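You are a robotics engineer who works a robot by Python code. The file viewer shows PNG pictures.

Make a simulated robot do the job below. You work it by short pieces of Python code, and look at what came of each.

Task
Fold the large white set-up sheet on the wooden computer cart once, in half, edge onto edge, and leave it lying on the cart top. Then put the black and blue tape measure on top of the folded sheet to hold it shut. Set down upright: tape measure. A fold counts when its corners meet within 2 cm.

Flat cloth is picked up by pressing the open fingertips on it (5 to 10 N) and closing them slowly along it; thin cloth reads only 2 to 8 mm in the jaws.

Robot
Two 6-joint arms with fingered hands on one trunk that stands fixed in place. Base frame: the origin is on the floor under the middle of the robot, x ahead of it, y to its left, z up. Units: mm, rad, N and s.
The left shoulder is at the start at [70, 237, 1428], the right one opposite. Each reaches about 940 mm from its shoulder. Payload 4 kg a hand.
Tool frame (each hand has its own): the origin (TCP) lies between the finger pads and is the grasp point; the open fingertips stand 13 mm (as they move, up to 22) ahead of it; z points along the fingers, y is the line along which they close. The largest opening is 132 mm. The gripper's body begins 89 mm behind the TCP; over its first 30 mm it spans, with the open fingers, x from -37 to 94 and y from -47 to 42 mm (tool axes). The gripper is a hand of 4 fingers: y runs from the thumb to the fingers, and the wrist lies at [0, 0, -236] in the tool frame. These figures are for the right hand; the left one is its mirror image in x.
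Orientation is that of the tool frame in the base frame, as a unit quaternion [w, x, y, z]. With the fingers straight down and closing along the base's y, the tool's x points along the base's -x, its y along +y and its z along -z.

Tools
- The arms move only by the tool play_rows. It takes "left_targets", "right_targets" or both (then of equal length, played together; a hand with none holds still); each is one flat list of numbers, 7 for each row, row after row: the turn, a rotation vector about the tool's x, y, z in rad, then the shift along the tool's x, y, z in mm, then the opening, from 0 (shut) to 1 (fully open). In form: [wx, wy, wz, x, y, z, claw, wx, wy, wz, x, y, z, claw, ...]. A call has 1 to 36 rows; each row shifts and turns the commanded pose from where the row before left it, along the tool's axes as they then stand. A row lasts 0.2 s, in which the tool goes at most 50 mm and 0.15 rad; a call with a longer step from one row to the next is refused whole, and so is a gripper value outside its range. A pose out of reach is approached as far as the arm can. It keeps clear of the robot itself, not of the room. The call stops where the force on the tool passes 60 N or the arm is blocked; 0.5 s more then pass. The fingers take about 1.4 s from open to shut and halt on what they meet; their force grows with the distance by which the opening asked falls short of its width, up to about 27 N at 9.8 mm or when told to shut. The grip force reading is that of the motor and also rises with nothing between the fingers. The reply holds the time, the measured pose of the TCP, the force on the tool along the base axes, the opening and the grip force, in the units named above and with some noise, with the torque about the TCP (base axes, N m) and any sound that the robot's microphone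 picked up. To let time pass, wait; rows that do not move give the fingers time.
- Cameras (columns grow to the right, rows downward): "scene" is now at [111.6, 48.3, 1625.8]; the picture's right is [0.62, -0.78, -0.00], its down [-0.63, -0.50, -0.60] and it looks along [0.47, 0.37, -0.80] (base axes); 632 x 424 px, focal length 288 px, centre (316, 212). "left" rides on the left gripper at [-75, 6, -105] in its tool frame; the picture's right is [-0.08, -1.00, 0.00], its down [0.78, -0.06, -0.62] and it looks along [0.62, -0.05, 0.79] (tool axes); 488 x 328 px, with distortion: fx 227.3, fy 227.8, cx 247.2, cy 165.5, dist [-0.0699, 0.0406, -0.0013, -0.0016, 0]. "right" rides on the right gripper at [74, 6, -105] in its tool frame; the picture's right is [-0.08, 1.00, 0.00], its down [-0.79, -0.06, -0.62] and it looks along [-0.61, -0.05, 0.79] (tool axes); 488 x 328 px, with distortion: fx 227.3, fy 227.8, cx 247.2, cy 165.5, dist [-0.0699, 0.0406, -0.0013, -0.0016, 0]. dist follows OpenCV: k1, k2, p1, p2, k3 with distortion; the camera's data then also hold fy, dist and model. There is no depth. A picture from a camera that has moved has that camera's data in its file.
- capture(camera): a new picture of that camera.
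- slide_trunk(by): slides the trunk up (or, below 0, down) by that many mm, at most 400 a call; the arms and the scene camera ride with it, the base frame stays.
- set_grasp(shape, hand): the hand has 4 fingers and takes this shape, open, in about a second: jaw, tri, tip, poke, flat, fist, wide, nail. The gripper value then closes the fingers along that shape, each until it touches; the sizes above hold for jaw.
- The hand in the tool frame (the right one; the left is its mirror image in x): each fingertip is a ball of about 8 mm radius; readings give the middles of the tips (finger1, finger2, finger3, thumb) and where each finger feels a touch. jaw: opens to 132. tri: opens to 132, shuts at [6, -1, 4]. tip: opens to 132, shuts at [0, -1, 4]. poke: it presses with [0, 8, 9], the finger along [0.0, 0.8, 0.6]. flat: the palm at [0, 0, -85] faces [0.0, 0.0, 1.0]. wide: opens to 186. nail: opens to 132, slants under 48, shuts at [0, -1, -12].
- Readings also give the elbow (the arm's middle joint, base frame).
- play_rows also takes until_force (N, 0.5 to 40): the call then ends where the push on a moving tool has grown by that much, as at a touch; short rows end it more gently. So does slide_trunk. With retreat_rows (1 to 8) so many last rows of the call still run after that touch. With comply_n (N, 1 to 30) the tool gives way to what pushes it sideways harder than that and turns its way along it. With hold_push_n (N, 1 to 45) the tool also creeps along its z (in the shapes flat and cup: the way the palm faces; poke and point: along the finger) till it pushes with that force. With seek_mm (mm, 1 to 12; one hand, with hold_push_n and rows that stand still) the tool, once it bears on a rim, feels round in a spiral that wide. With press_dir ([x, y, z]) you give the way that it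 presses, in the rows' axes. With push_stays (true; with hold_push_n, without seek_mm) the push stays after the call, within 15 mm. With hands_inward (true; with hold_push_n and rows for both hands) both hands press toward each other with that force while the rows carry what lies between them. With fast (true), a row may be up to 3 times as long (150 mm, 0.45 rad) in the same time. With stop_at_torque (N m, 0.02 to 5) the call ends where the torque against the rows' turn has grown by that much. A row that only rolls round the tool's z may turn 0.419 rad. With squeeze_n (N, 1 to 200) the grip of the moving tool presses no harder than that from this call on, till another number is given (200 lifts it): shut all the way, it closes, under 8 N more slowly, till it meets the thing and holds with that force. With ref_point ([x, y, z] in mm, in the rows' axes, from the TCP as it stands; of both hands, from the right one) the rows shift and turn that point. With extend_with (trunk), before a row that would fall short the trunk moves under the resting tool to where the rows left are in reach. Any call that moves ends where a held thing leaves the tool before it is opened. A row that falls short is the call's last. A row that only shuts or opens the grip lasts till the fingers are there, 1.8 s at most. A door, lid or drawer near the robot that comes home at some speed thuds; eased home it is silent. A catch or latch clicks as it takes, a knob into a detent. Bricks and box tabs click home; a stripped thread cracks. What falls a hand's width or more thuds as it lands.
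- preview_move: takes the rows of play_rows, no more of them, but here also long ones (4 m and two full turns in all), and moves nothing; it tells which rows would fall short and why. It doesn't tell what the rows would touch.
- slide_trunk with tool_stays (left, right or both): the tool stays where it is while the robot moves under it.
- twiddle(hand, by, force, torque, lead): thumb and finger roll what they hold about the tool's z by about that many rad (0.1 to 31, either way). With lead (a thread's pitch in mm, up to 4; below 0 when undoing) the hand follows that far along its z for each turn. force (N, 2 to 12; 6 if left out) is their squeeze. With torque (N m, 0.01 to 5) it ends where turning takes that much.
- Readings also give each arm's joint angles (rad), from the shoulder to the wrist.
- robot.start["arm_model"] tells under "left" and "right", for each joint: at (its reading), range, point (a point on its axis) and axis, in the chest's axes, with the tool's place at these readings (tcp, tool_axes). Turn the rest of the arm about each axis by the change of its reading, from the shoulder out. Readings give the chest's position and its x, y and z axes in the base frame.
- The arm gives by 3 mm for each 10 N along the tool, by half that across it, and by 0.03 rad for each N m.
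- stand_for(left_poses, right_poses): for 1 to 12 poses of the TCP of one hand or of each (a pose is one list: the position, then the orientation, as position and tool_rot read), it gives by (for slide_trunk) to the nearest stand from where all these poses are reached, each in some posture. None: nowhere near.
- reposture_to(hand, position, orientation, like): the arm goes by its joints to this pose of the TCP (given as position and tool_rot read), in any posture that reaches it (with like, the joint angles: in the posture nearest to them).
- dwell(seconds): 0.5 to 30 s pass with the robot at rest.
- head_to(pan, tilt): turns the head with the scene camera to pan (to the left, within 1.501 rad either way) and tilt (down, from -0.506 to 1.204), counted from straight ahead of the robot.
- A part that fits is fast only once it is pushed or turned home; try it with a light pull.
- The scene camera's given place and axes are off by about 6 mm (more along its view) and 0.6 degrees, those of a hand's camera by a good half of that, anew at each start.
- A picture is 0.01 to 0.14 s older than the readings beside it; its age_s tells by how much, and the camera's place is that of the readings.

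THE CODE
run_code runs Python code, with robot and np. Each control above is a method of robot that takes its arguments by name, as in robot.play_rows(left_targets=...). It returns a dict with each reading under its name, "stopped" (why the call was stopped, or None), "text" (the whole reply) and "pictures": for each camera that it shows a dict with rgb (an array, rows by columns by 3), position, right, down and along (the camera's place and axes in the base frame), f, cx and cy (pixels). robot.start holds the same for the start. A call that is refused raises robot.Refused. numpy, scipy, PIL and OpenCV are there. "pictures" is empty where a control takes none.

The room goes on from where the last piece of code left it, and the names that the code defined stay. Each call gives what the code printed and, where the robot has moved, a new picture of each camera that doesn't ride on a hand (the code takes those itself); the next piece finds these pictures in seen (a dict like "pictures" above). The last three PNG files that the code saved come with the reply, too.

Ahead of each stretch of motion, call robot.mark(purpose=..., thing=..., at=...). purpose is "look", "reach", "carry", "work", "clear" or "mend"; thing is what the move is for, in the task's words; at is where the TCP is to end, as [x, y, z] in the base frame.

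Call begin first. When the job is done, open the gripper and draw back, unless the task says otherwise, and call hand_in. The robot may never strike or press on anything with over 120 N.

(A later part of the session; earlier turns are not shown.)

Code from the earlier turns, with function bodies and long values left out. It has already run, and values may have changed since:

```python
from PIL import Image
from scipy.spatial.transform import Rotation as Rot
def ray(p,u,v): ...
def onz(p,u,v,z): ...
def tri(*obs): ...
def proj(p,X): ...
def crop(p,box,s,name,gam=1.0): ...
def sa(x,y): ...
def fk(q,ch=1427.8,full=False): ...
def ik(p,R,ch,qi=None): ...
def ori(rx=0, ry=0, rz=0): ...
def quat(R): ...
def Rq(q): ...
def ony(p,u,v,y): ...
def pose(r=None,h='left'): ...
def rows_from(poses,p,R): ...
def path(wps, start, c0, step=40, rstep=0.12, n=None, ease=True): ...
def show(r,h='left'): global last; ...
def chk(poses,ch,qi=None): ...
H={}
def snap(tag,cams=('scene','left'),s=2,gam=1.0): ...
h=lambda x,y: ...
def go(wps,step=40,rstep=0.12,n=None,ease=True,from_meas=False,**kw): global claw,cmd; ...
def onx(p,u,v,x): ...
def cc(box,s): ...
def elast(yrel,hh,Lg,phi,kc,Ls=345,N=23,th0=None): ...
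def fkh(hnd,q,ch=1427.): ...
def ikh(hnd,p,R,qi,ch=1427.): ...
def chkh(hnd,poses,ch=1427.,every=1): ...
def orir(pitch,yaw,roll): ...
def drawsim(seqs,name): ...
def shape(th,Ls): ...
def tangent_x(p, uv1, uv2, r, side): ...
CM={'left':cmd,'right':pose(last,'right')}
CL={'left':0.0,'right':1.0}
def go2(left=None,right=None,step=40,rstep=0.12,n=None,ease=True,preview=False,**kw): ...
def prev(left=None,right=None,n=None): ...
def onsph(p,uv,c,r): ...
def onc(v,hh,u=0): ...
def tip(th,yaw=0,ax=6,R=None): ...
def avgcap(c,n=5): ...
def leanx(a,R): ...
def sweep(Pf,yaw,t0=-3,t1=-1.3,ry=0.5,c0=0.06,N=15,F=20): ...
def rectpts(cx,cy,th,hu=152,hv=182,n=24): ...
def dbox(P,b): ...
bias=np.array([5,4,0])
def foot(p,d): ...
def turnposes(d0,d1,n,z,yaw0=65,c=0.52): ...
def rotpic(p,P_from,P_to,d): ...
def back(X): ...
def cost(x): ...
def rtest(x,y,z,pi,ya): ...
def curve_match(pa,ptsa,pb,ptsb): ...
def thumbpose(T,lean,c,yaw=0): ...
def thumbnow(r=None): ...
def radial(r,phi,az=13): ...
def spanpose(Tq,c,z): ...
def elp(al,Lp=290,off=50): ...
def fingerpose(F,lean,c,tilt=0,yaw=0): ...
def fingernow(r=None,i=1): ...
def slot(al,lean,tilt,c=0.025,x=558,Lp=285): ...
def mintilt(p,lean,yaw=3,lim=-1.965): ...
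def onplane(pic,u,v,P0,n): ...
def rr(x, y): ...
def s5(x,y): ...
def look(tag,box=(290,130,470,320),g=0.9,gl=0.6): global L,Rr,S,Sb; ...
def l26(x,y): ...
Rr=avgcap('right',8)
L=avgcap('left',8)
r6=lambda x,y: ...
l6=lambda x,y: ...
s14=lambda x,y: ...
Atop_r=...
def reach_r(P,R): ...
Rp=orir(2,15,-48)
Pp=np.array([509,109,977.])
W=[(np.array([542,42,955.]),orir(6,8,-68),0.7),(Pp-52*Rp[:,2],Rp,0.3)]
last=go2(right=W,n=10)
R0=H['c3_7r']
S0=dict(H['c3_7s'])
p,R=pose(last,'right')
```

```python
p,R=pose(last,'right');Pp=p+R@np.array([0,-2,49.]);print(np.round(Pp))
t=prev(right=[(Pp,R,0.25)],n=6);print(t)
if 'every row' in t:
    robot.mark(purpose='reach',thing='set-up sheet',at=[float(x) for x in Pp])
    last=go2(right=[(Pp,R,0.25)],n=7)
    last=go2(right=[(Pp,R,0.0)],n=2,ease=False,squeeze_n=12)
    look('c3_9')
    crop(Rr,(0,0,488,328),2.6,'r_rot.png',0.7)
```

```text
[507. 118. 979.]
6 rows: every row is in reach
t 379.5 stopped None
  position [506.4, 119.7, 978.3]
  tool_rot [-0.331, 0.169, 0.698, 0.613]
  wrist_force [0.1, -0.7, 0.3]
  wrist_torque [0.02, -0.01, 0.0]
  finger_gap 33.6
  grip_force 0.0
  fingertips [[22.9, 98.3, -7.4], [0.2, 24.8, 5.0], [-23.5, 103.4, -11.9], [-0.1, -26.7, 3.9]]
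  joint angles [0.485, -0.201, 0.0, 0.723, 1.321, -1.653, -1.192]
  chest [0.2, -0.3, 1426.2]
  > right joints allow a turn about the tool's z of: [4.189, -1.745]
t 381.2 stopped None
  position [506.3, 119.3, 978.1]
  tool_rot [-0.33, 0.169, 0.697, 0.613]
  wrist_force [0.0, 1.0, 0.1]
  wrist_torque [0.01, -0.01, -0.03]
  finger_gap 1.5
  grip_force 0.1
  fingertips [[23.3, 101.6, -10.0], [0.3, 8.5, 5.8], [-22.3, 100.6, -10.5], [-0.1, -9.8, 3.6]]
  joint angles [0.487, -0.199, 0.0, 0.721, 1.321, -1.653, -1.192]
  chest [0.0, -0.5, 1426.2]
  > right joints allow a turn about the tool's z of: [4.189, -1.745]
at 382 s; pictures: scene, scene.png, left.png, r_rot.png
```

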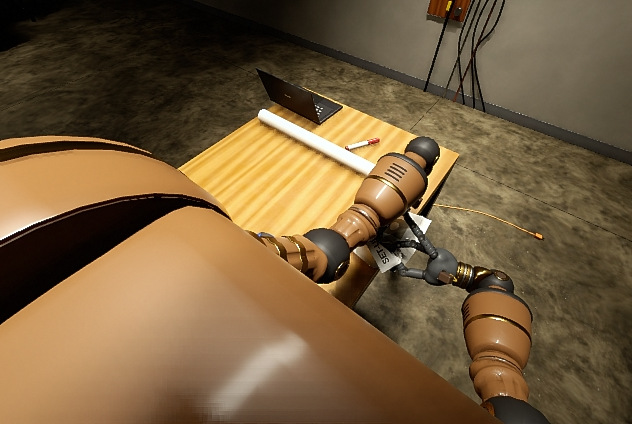

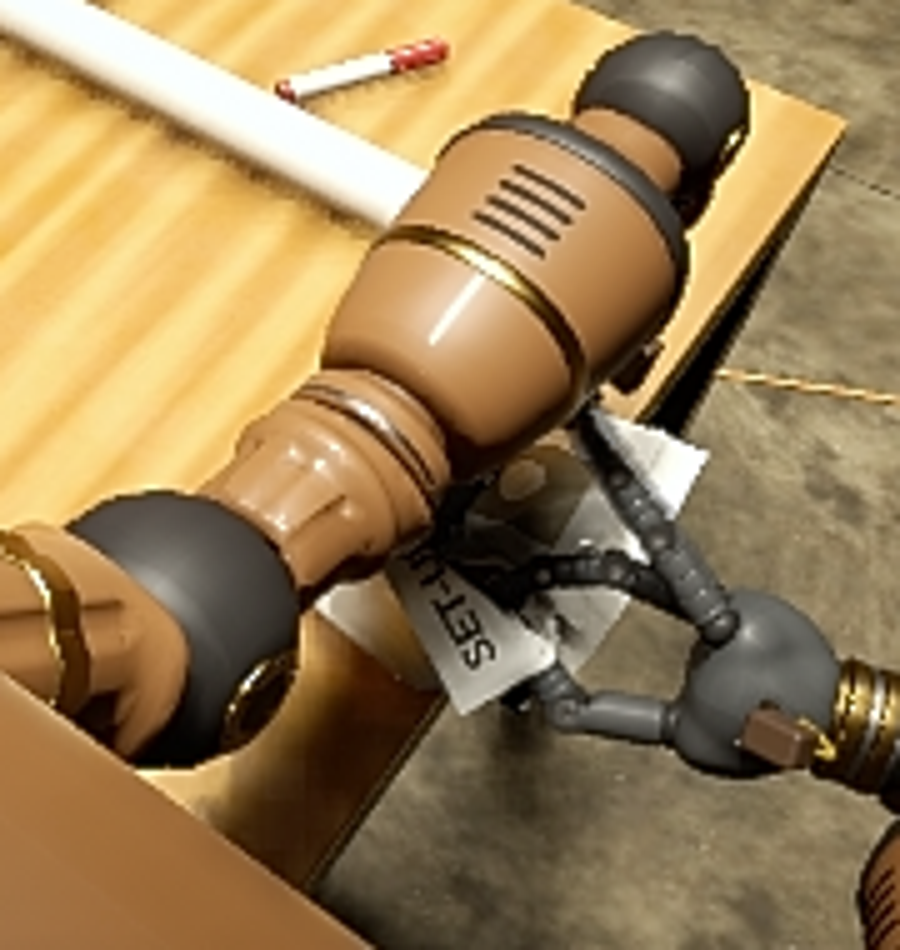

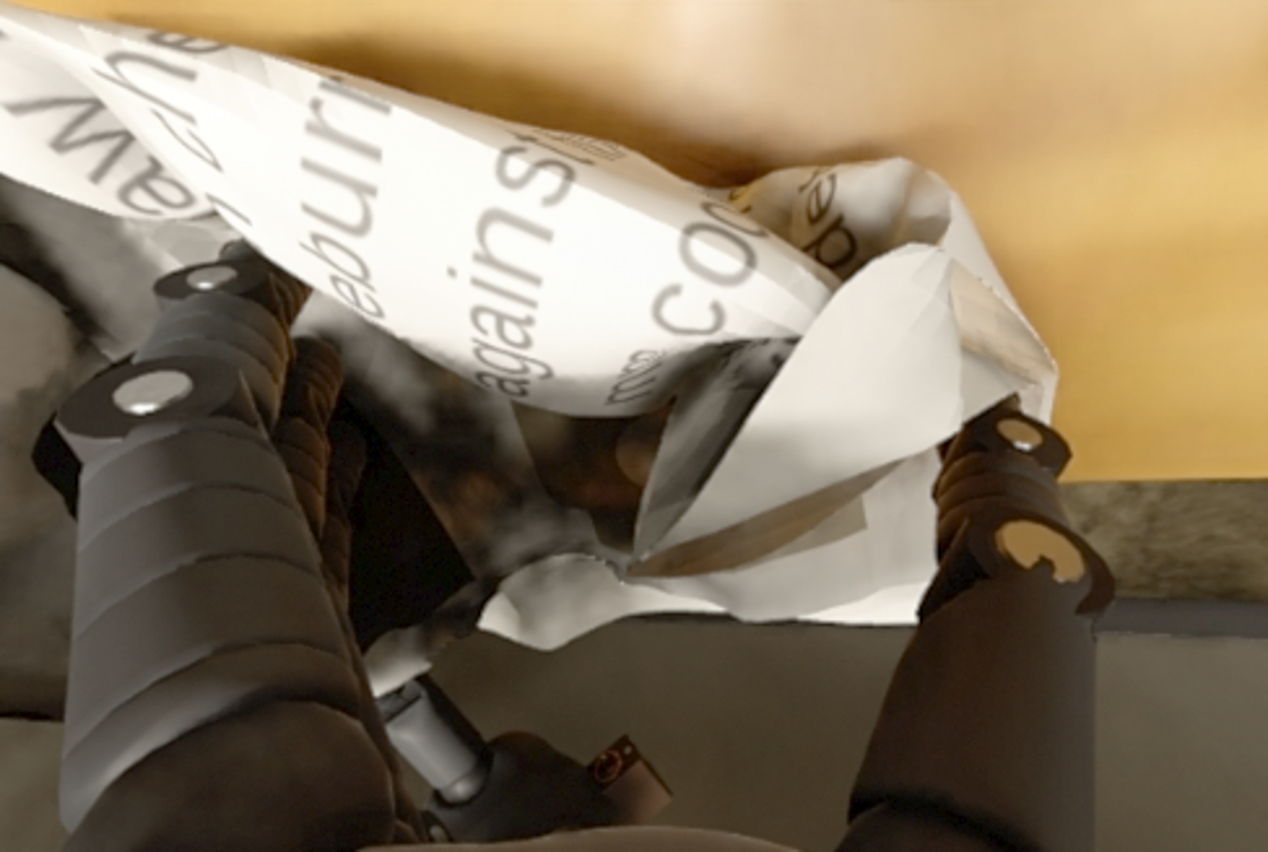

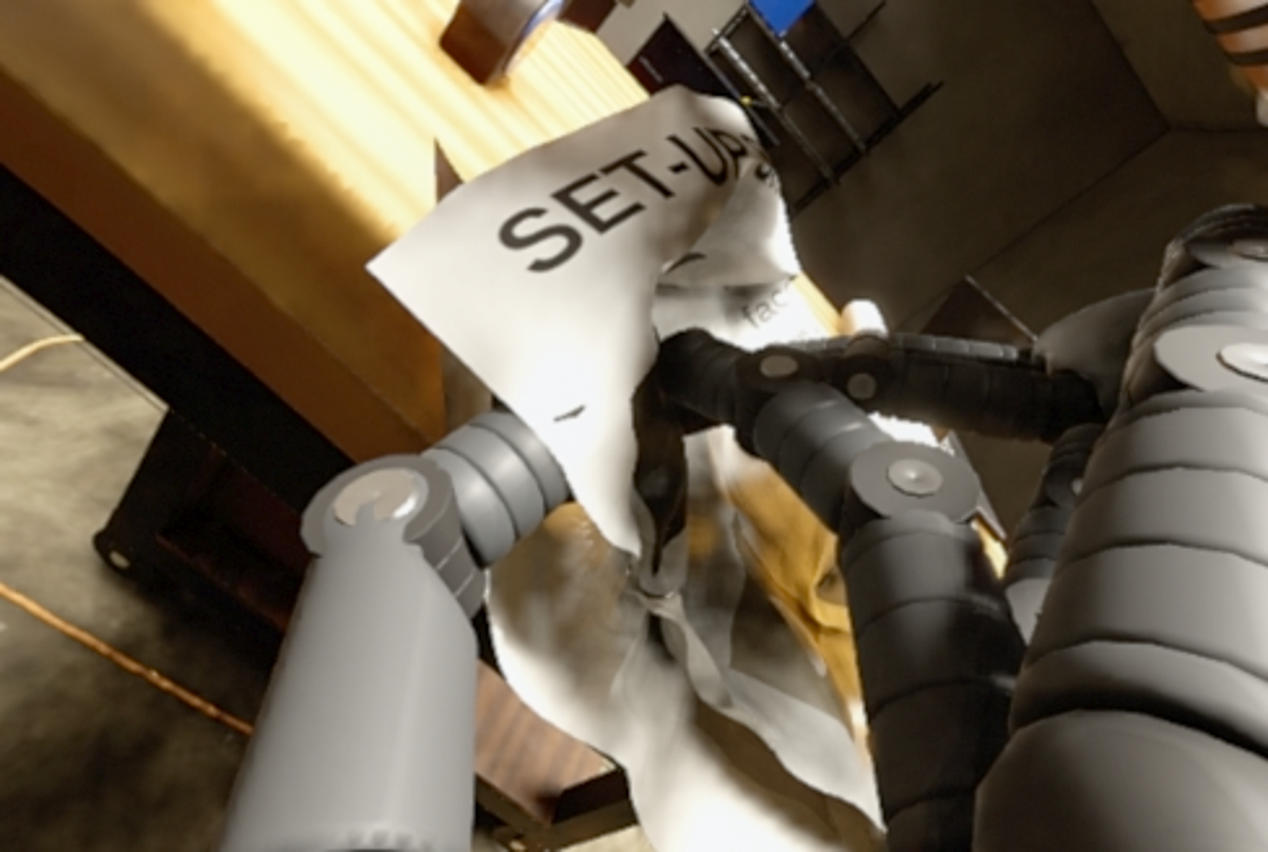

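```python
last=robot.dwell(seconds=0.5);print(last['right_finger_gap'],last['right_grip_force'],last.get('right_touch'))
if last['right_grip_force']<3:
    last=go2(right=[(*CM['right'],0.0)],n=3,ease=False)
if last['right_grip_force']>3:
    F0=fingernow()
    W=[fingerpose(F0+[-1,2,32],8,1.0,0,75),fingerpose([520,214,1028],-6,0.9,0,75),fingerpose([476,205,1030],-18,0.8,0,75)]
    t=prev(left=W,n=12);print(t)
    if 'every row' in t:
        robot.mark(purpose='reach',thing='set-up sheet',at=[527,183,943])
        last=go2(left=W,n=12)
        print(np.round(fingernow()),np.round(thumbnow()))
        look('c3_10')
        crop(Rr,(0,0,488,328),2.6,'r_rot.png',0.7)
```

```text
0.1 12.1 None
12 rows: left hand would fall short: row 6 (row 6: joint 5 at its end (1 is at the shoulder); short by 16.0 mm and 0.035 rad; another posture of the arm reaches the last pose; with extend_with the robot looks for a place from which the rows are in reach)
at 383 s; pictures: scene
```

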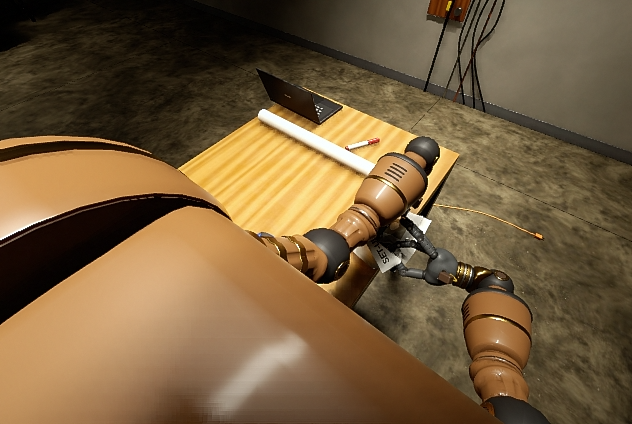

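```python
F0=fingernow()
W=[fingerpose(F0+[0,3,28],0,1.0,0,75),fingerpose([526,216,1020],-15,0.9,0,75),fingerpose([478,207,1028],-26,0.8,0,75)]
for w in W:
    q,e=ikh('left',w[0],w[1],np.array(last['left_joint angles']));print(np.round(w[0]),np.round(q,2))
t=prev(left=W,n=12);print(t)
if 'every row' in t:
    robot.mark(purpose='reach',thing='set-up sheet',at=[527,183,943])
    last=go2(left=W,n=12)
    print(np.round(fingernow()),np.round(thumbnow()))
    look('c3_10')
    crop(Rr,(0,0,488,328),2.6,'r_rot.png',0.7)
```

```text
[609. 182. 985.] [ 0.53 -0.12  0.    1.38 -0.11 -1.91  2.9 ]
[ 588.  199. 1042.] [ 0.37 -0.07  0.    1.79 -0.   -1.91  2.9 ]
[ 529.  193. 1059.] [ 0.13 -0.08  0.    2.14  0.04 -1.83  2.89]
12 rows: every row is in reach
t 385.5 stopped None
  position [529.0, 192.8, 1060.1]
  tool_rot [0.135, -0.593, 0.773, -0.178]
  wrist_force [-0.3, 0.3, -0.3]
  wrist_torque [-0.06, -0.01, -0.02]
  finger_gap 106.9
  grip_force 0.0
  fingertips [[-22.9, 60.9, 4.9], [0.1, 60.6, 4.5], [22.7, 59.1, 3.9], [-0.3, -62.2, 4.9]]
  joint angles [0.133, -0.082, 0.0, 2.14, 0.038, -1.836, 2.894]
  chest [0.3, -0.6, 1426.2]
  > left joints allow a turn about the tool's z of: [5.76, 0.0]
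[ 478.  206. 1030.] [ 585.  178. 1083.]
at 386 s; pictures: scene, scene.png, left.png, r_rot.png
```

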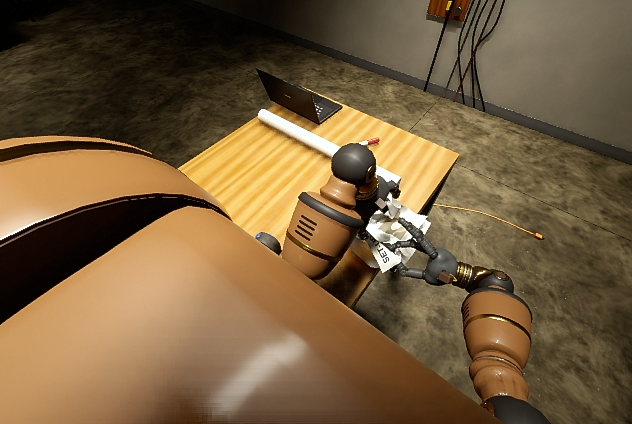

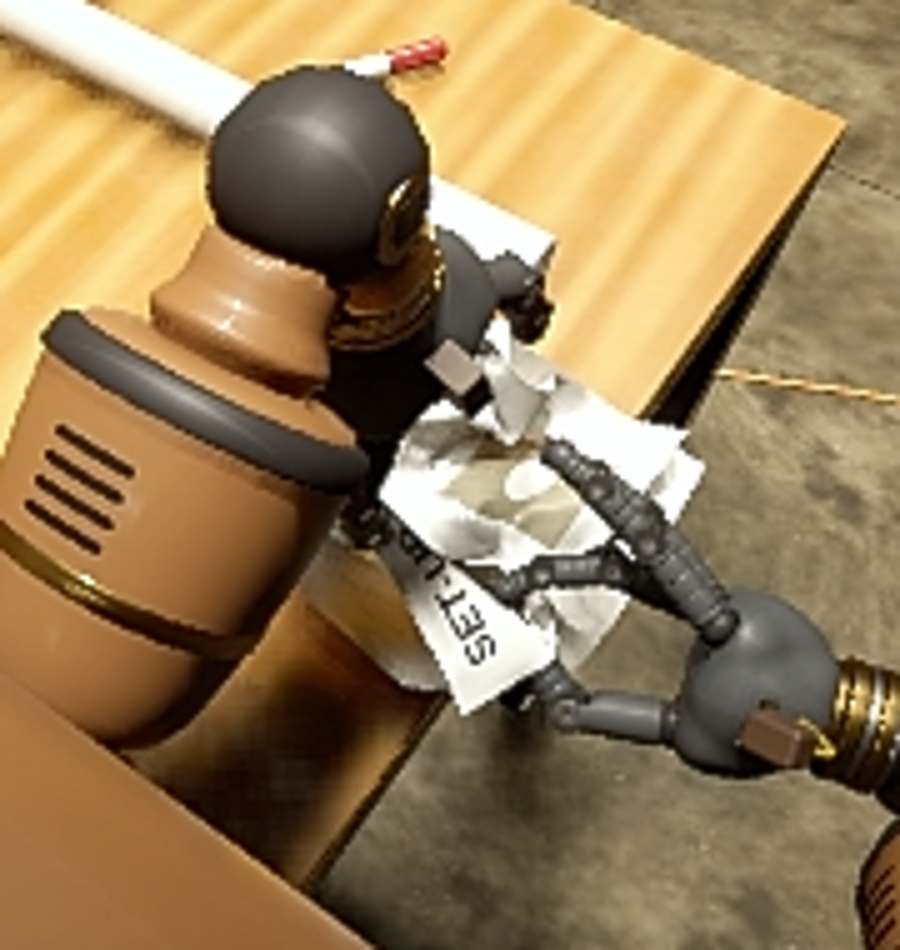

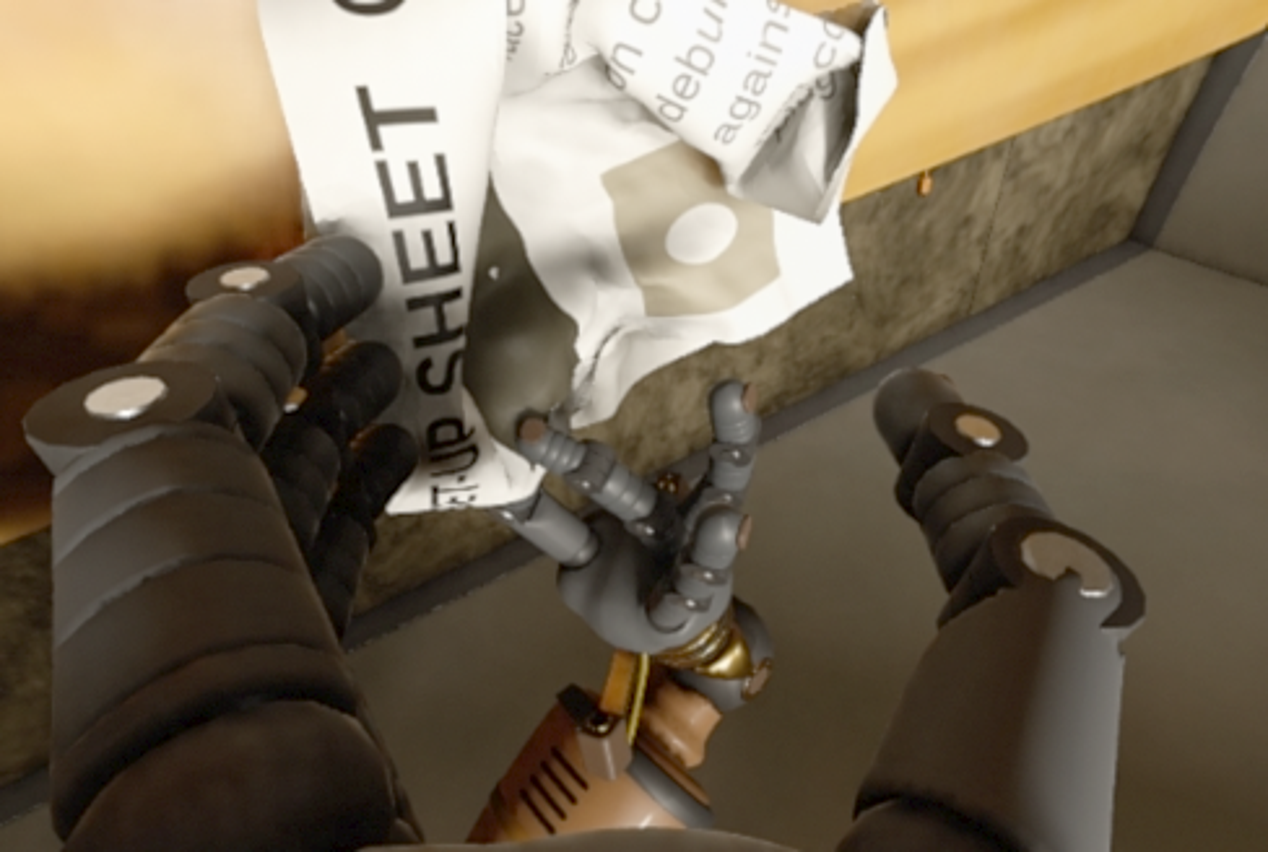

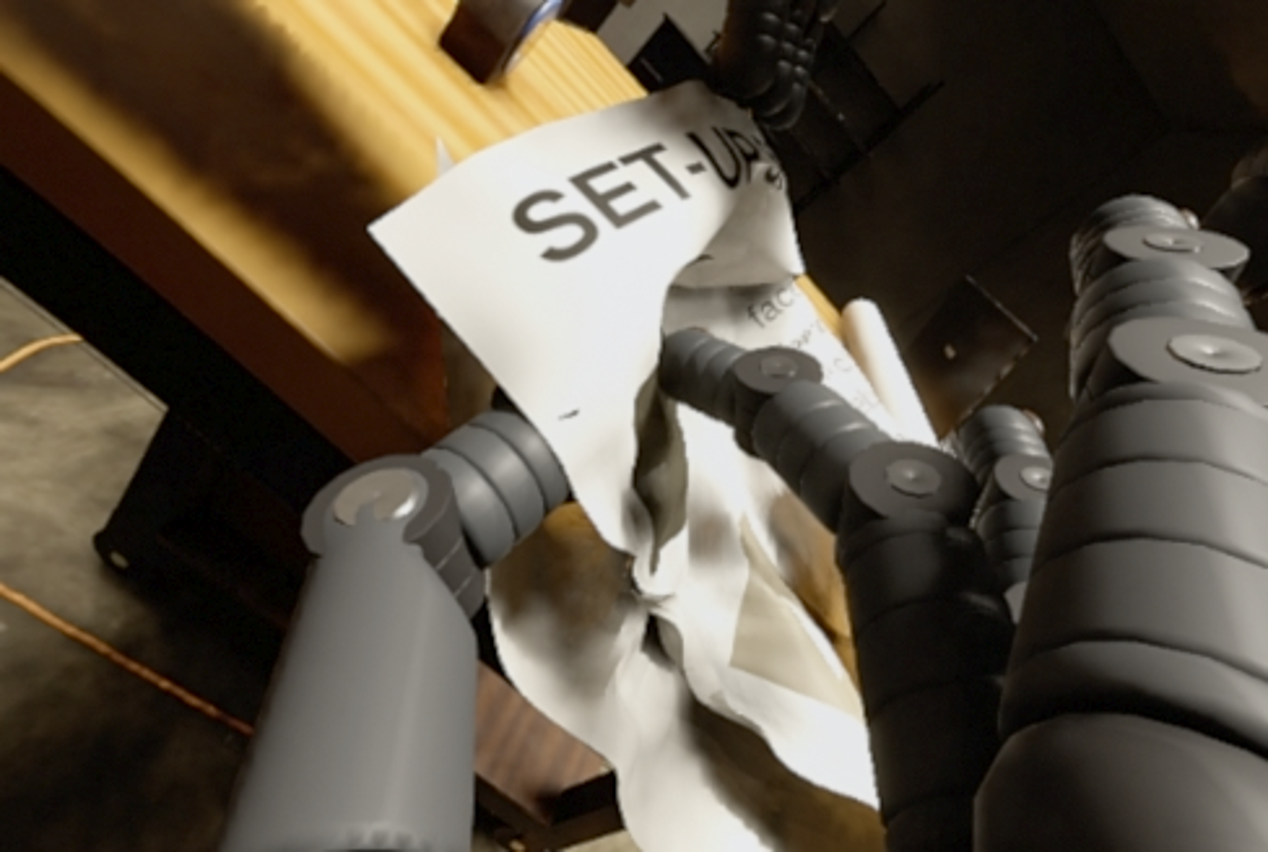

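```python
def orib(lean,tilt,yaw,hl=0):
    # base-frame lean (+ toward +y) and tilt (+ toward +x), after hand-frame lean hl and yaw
    return (Rot.from_euler('x',lean,degrees=True)*Rot.from_euler('y',-tilt,degrees=True)).as_matrix()@ori(hl,0,yaw)
Rl=orib(-28,12,50)
W=[(np.array([548,260,1085.]),orib(-14,22,64),0.9),(np.array([580,345,1075.]),Rl,1.0)]
t=prev(left=W,n=10);print(t)
if 'every row' in t:
    robot.mark(purpose='look',thing='set-up sheet',at=[580,345,1075])
    last=go2(left=W,n=10)
    look('c3_11')
    S=avgcap('scene',10);Sb=dict(S);Sb['position']=S['position']-bias;H['c3_11s']=S
    crop(S,(315,165,445,285),10,'scene.png',1.5)
    crop(L,(0,0,488,328),3,'left.png',1.2)
```

```text
10 rows: every row is in reach
t 388.2 stopped None
  position [580.9, 345.3, 1074.3]
  tool_rot [-0.011, -0.432, 0.864, -0.26]
  wrist_force [-0.5, 0.5, -0.6]
  wrist_torque [-0.02, 0.0, -0.01]
  finger_gap 128.8
  grip_force 0.0
  fingertips [[-23.2, 74.5, 4.8], [0.3, 73.6, 5.0], [22.6, 74.9, 5.5], [0.3, -76.5, 3.3]]
  joint angles [0.38, 0.613, 0.0, 1.609, 1.1, -1.717, 2.656]
  chest [0.7, -0.4, 1426.2]
  > left joints allow a turn about the tool's z of: [5.585, -0.349]
at 388 s; pictures: scene, r_rot.png, scene.png, left.png
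```

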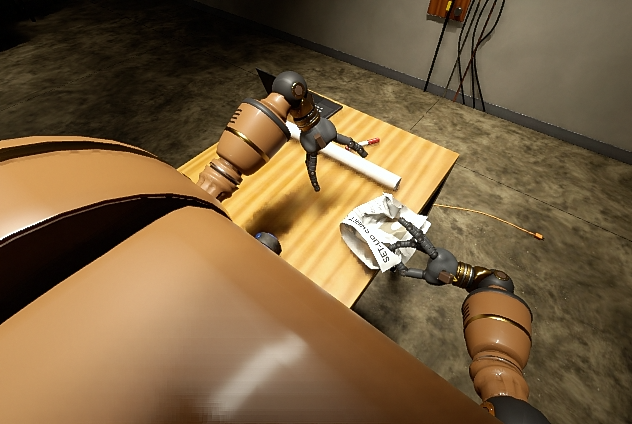

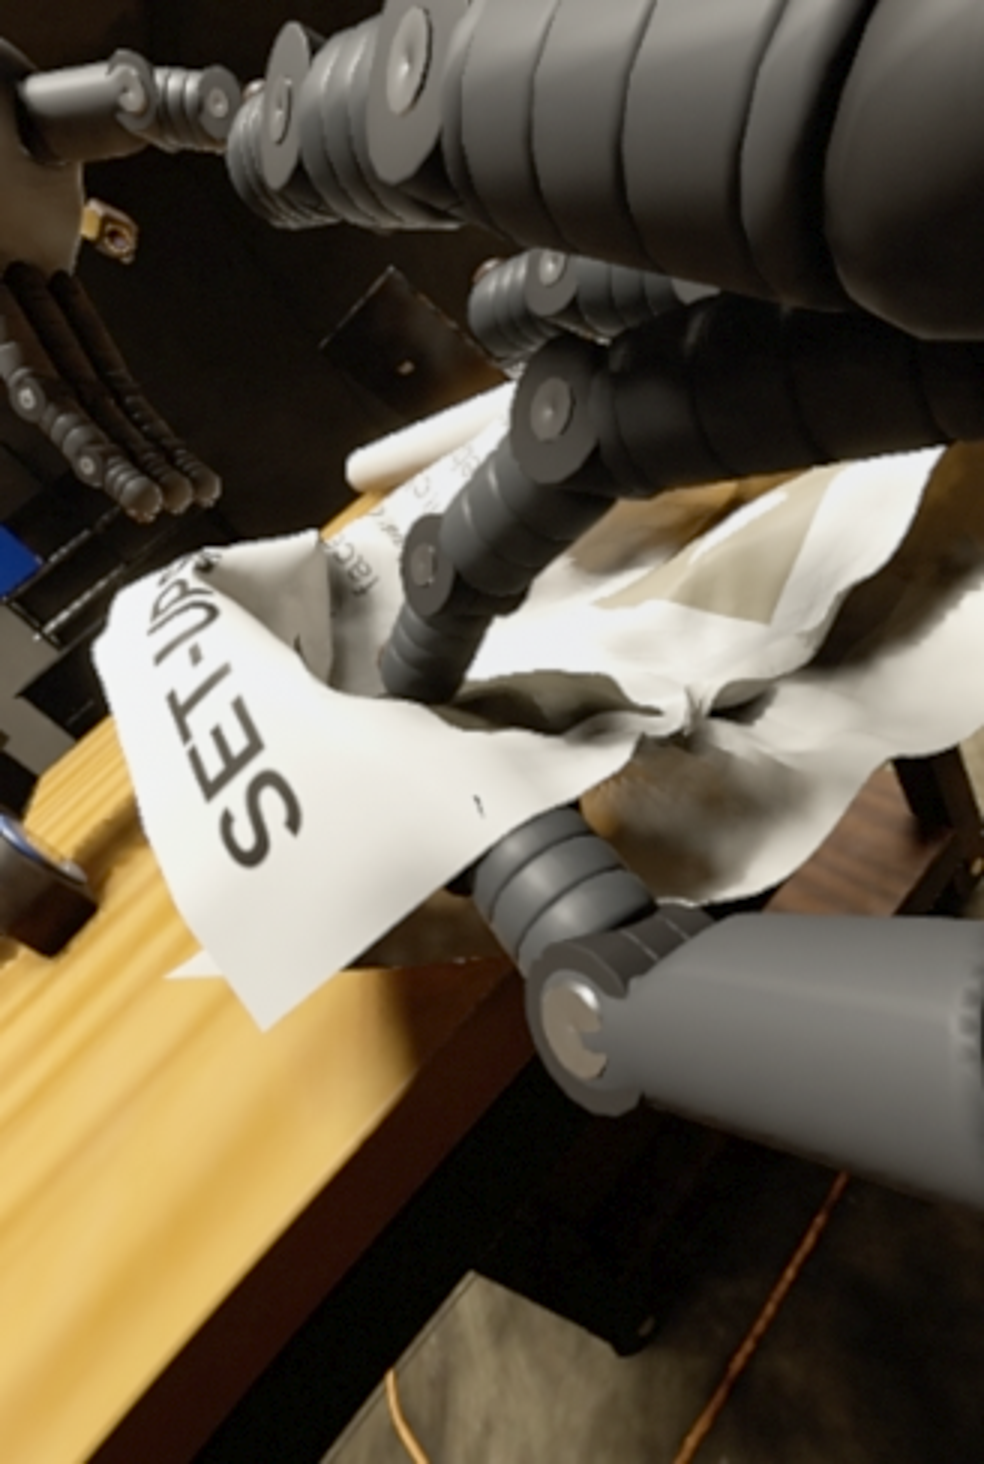

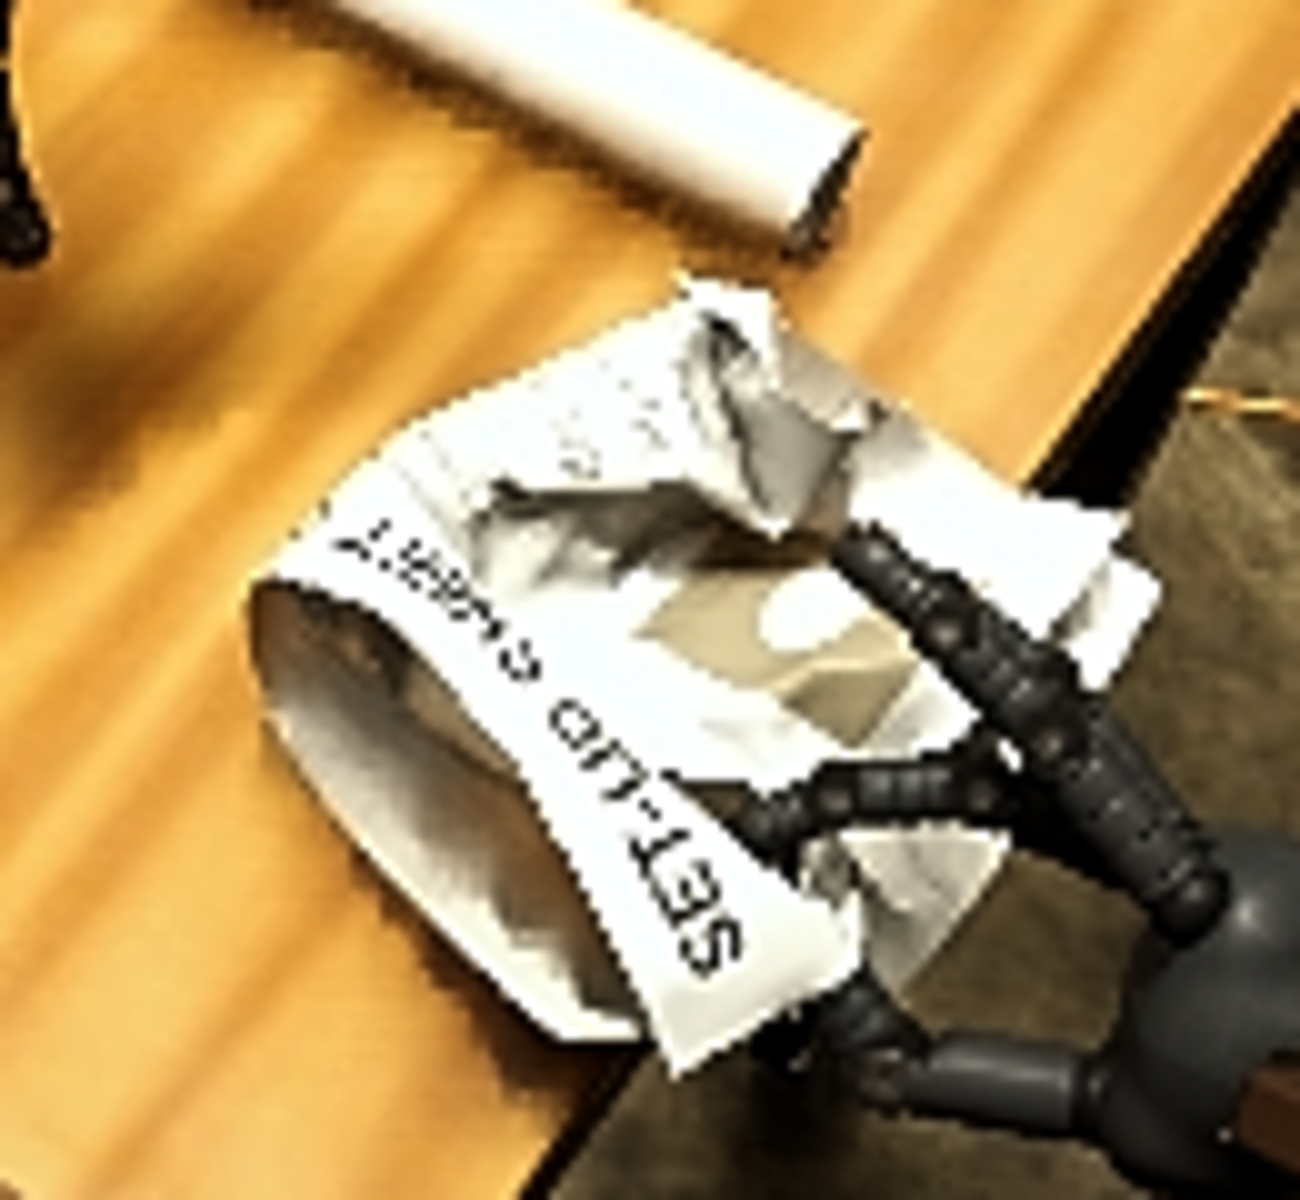

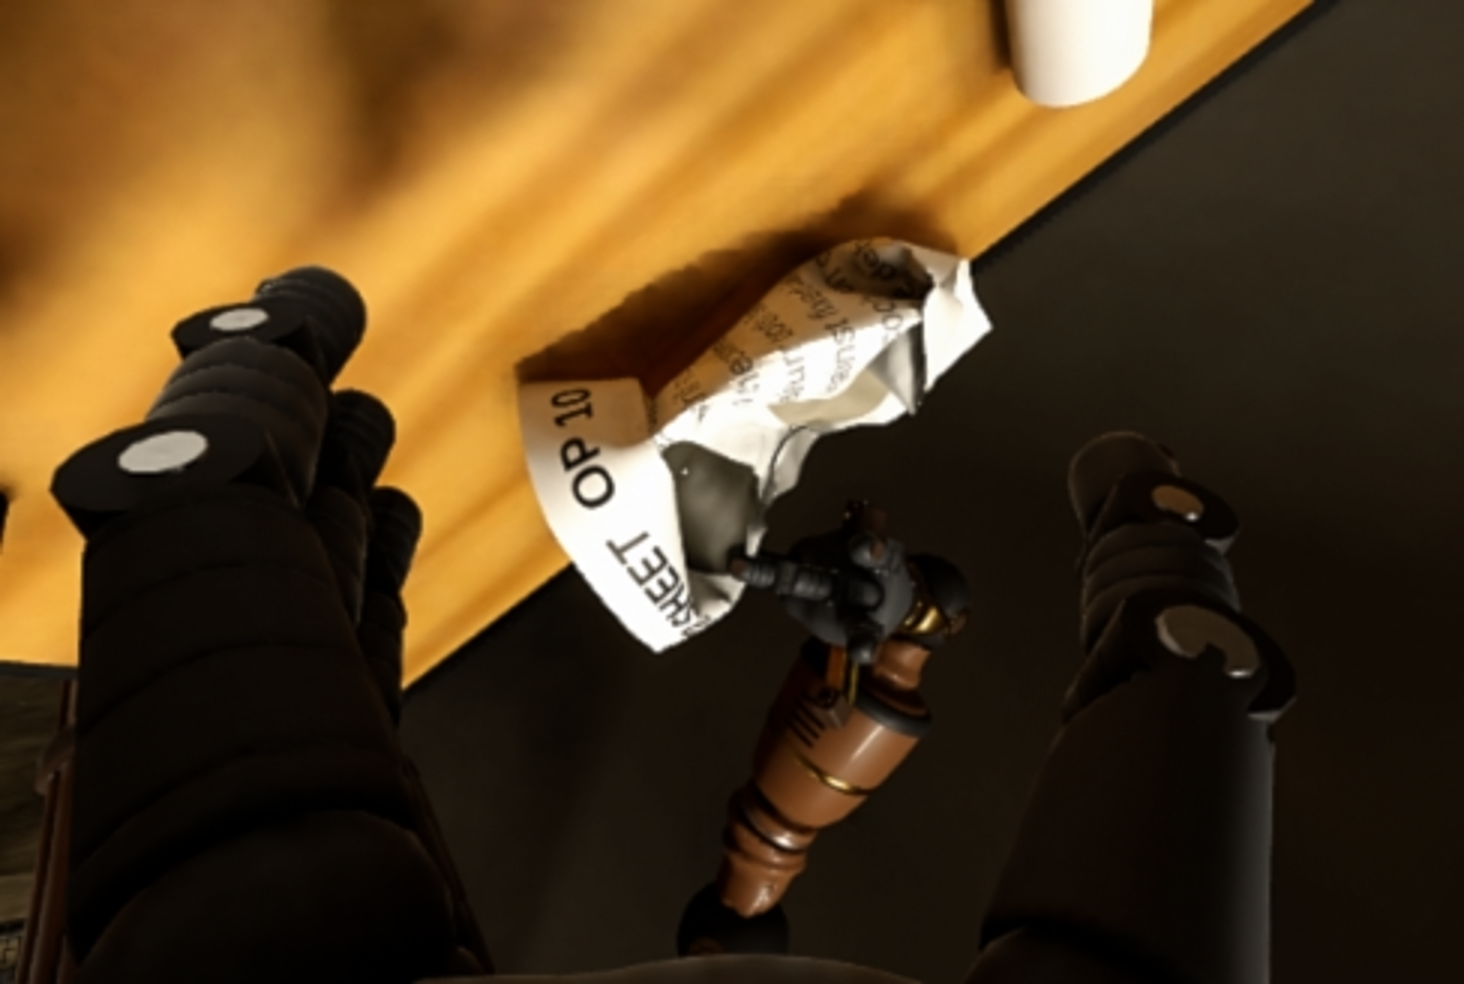

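```python
s10=lambda x,y:(315+x/10-0.5,165+y/10-0.5)
l3=lambda x,y:(x/3-0.5,y/3-0.5)
L10=H['c3_10l']
print('Anear',tri((Sb,*s10(677,1082)),(Rr,*rr(266,1030))))
print('Bnear',tri((Sb,*s10(560,1040)),(Rr,*rr(165,977))))
print('Afar',tri((Sb,*s10(1130,515)),(L,*l3(992,327)),(L10,*l26(850,278))))
near_s=[(677,1082),(620,970),(570,865),(520,780),(450,690),(380,610),(310,580),(262,580),(248,620),(258,690),(290,760),(380,880),(470,965),(560,1040)]
print('near edge');curve_match(L,[l3(*p_) for p_ in [(657,652),(610,605),(570,560),(545,520),(527,470),(518,420),(520,385)]],Sb,[s10(*p_) for p_ in near_s[2:11]])
curve_match(L10,[l26(*p_) for p_ in [(260,2),(275,90),(300,180),(315,230)]],Sb,[s10(*p_) for p_ in near_s[:9]])
for P,o in (((484,108,948),(18,25,-88)),((484,108,948),(18,32,-88)),((495,105,948),(18,25,-88)),((450,95,928),(10,35,-90)),((470,100,928),(10,28,-90))):
    R=orir(*o);t=prev(right=[(np.array(P,float),R,0.0)],n=12)
    q,e=ikh('right',np.array(P,float),R,np.array(last['right_joint angles']))
    print(P,o,np.round(q,2),'OK' if 'every row' in t else t[t.find('(row'):t.find('; the last')][:110])
```

```text
Anear (array([447.86, 107.2 , 970.59]), [np.float64(1.0973069484150912), np.float64(1.0973069484150308)])
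Bnear (array([435.75, 134.66, 977.7 ]), [np.float64(1.3255948975113634), np.float64(1.3255948975114886)])
Afar (array([700.69,  99.04, 936.73]), [np.float64(5.8730973590909095), np.float64(2.620140311381909), np.float64(3.2718404705155293)])
near edge
[ 472.  183. 1022.] 0.1 20
[ 488.  239. 1019.] 0.0 52
[ 490.  259. 1006.] 0.1 68
[490. 266. 989.] 0.1 82
[486. 260. 957.] 0.0 104
[495. 266. 939.] 1.3 104
[503. 270. 927.] 0.6 104
[491. 268. 978.] 0.4 119
[ 487.  258. 1010.] 0.0 99
[ 485.  246. 1022.] 0.2 88
[ 483.  238. 1026.] 0.0 83
(484, 108, 948) (18, 25, -88) [ 0.49 -0.23  0.    0.82  0.98 -1.75 -1.86] (row 12: the arm would meet the robot's body; short by 3.0 mm and 0.07 rad
(484, 108, 948) (18, 32, -88) [ 0.63 -0.24  0.    0.59  0.95 -1.78 -1.97] OK
(495, 105, 948) (18, 25, -88) [ 0.54 -0.22  0.    0.75  0.99 -1.73 -1.88] OK
(450, 95, 928) (10, 35, -90) [ 0.75 -0.2   0.    0.18  1.03 -1.76 -2.26] OK
(470, 100, 928) (10, 28, -90) [ 0.63 -0.19  0.    0.41  1.1  -1.73 -2.13] OK
at 388 s; pictures: scene
```

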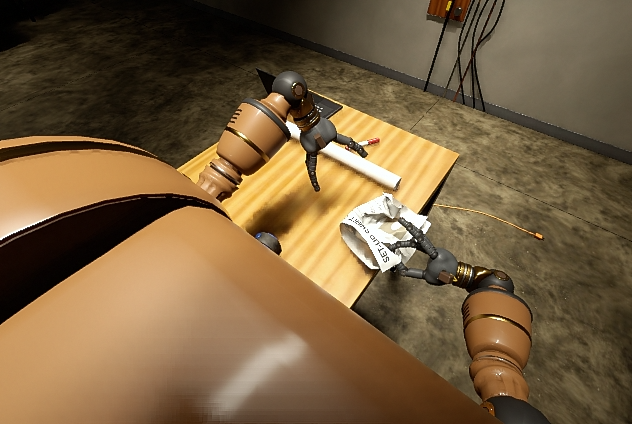

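```python
p,R=CM['right']
Rb=orir(8,24,-76);Pb=np.array([495,110,935.])
W=[(p-60*R[:,2],R,0.3),(Pb-60*Rb[:,2],Rb,0.28)]
print(np.round(W[1][0]),prev(right=W+[(Pb,Rb,0.25)],n=14))
robot.mark(purpose='reach',thing='set-up sheet',at=[float(x) for x in Pb])
last=go2(right=[(p,R,0.22)],n=2,ease=False)
last=go2(right=W,n=9)
def look2(tag,g=1.5):
    global S,L,Rr,Sb
    S=avgcap('scene',6);L=avgcap('left',3);Rr=avgcap('right',3)
    Sb=dict(S);Sb['position']=S['position']-bias
    H[tag+'s']=S;H[tag+'l']=L;H[tag+'r']=Rr
    crop(S,(315,165,445,285),10,'scene.png',g)
    crop(L,(0,0,488,328),2.6,'left.png',0.9)
    a=(255*(Rr['rgb']/255.)**0.8).astype(np.uint8)
    Image.fromarray(a).rotate(90,expand=True).resize((328*3,488*3),Image.BICUBIC).save('r_rot.png')
look2('c3_12')
```

```text
[519.  56. 943.] 14 rows: right hand would fall short: row 10, 12 (row 10: the arm is stretched; short by 7.0 mm and 0.07 rad; the last pose is in reach with the trunk moved by -50.0 mm; with extend_with the robot looks for a place from which the rows are in reach)
t 390.2 stopped None
  position [507.5, 119.0, 977.6]
  tool_rot [-0.331, 0.169, 0.697, 0.613]
  wrist_force [-0.6, 0.2, 0.3]
  wrist_torque [0.0, 0.01, -0.03]
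  finger_gap 29.2
  grip_force 0.0
  fingertips [[22.3, 100.7, -10.8], [0.5, 23.4, 5.5], [-23.1, 103.3, -12.0], [0.4, -24.7, 3.6]]
  joint angles [0.487, -0.201, 0.0, 0.721, 1.321, -1.653, -1.192]
  chest [0.7, -0.2, 1426.2]
  > right joints allow a turn about the tool's z of: [4.189, -1.745]
t 393.0 stopped None
  position [517.4, 54.7, 953.9]
  tool_rot [-0.236, -0.025, 0.748, 0.619]
  wrist_force [0.0, -0.4, 0.3]
  wrist_torque [-0.01, -0.03, -0.04]
  finger_gap 37.2
  grip_force 0.0
  fingertips [[23.2, 102.8, -11.8], [-0.9, 26.9, 4.3], [-23.1, 103.3, -12.0], [-0.4, -27.7, 4.0]]
  joint angles [0.798, -0.108, 0.0, 0.171, 1.225, -1.721, -1.874]
  chest [1.0, -0.4, 1427.9]
  > right hand out of reach, approached as far as the arm can: row 8 (row 8: the arm is stretched; short by 6.0 mm and 0.052 rad)
  > right joints allow a turn about the tool's z of: [4.887, -1.047]
at 393 s; pictures: scene, scene.png, left.png, r_rot.png
```

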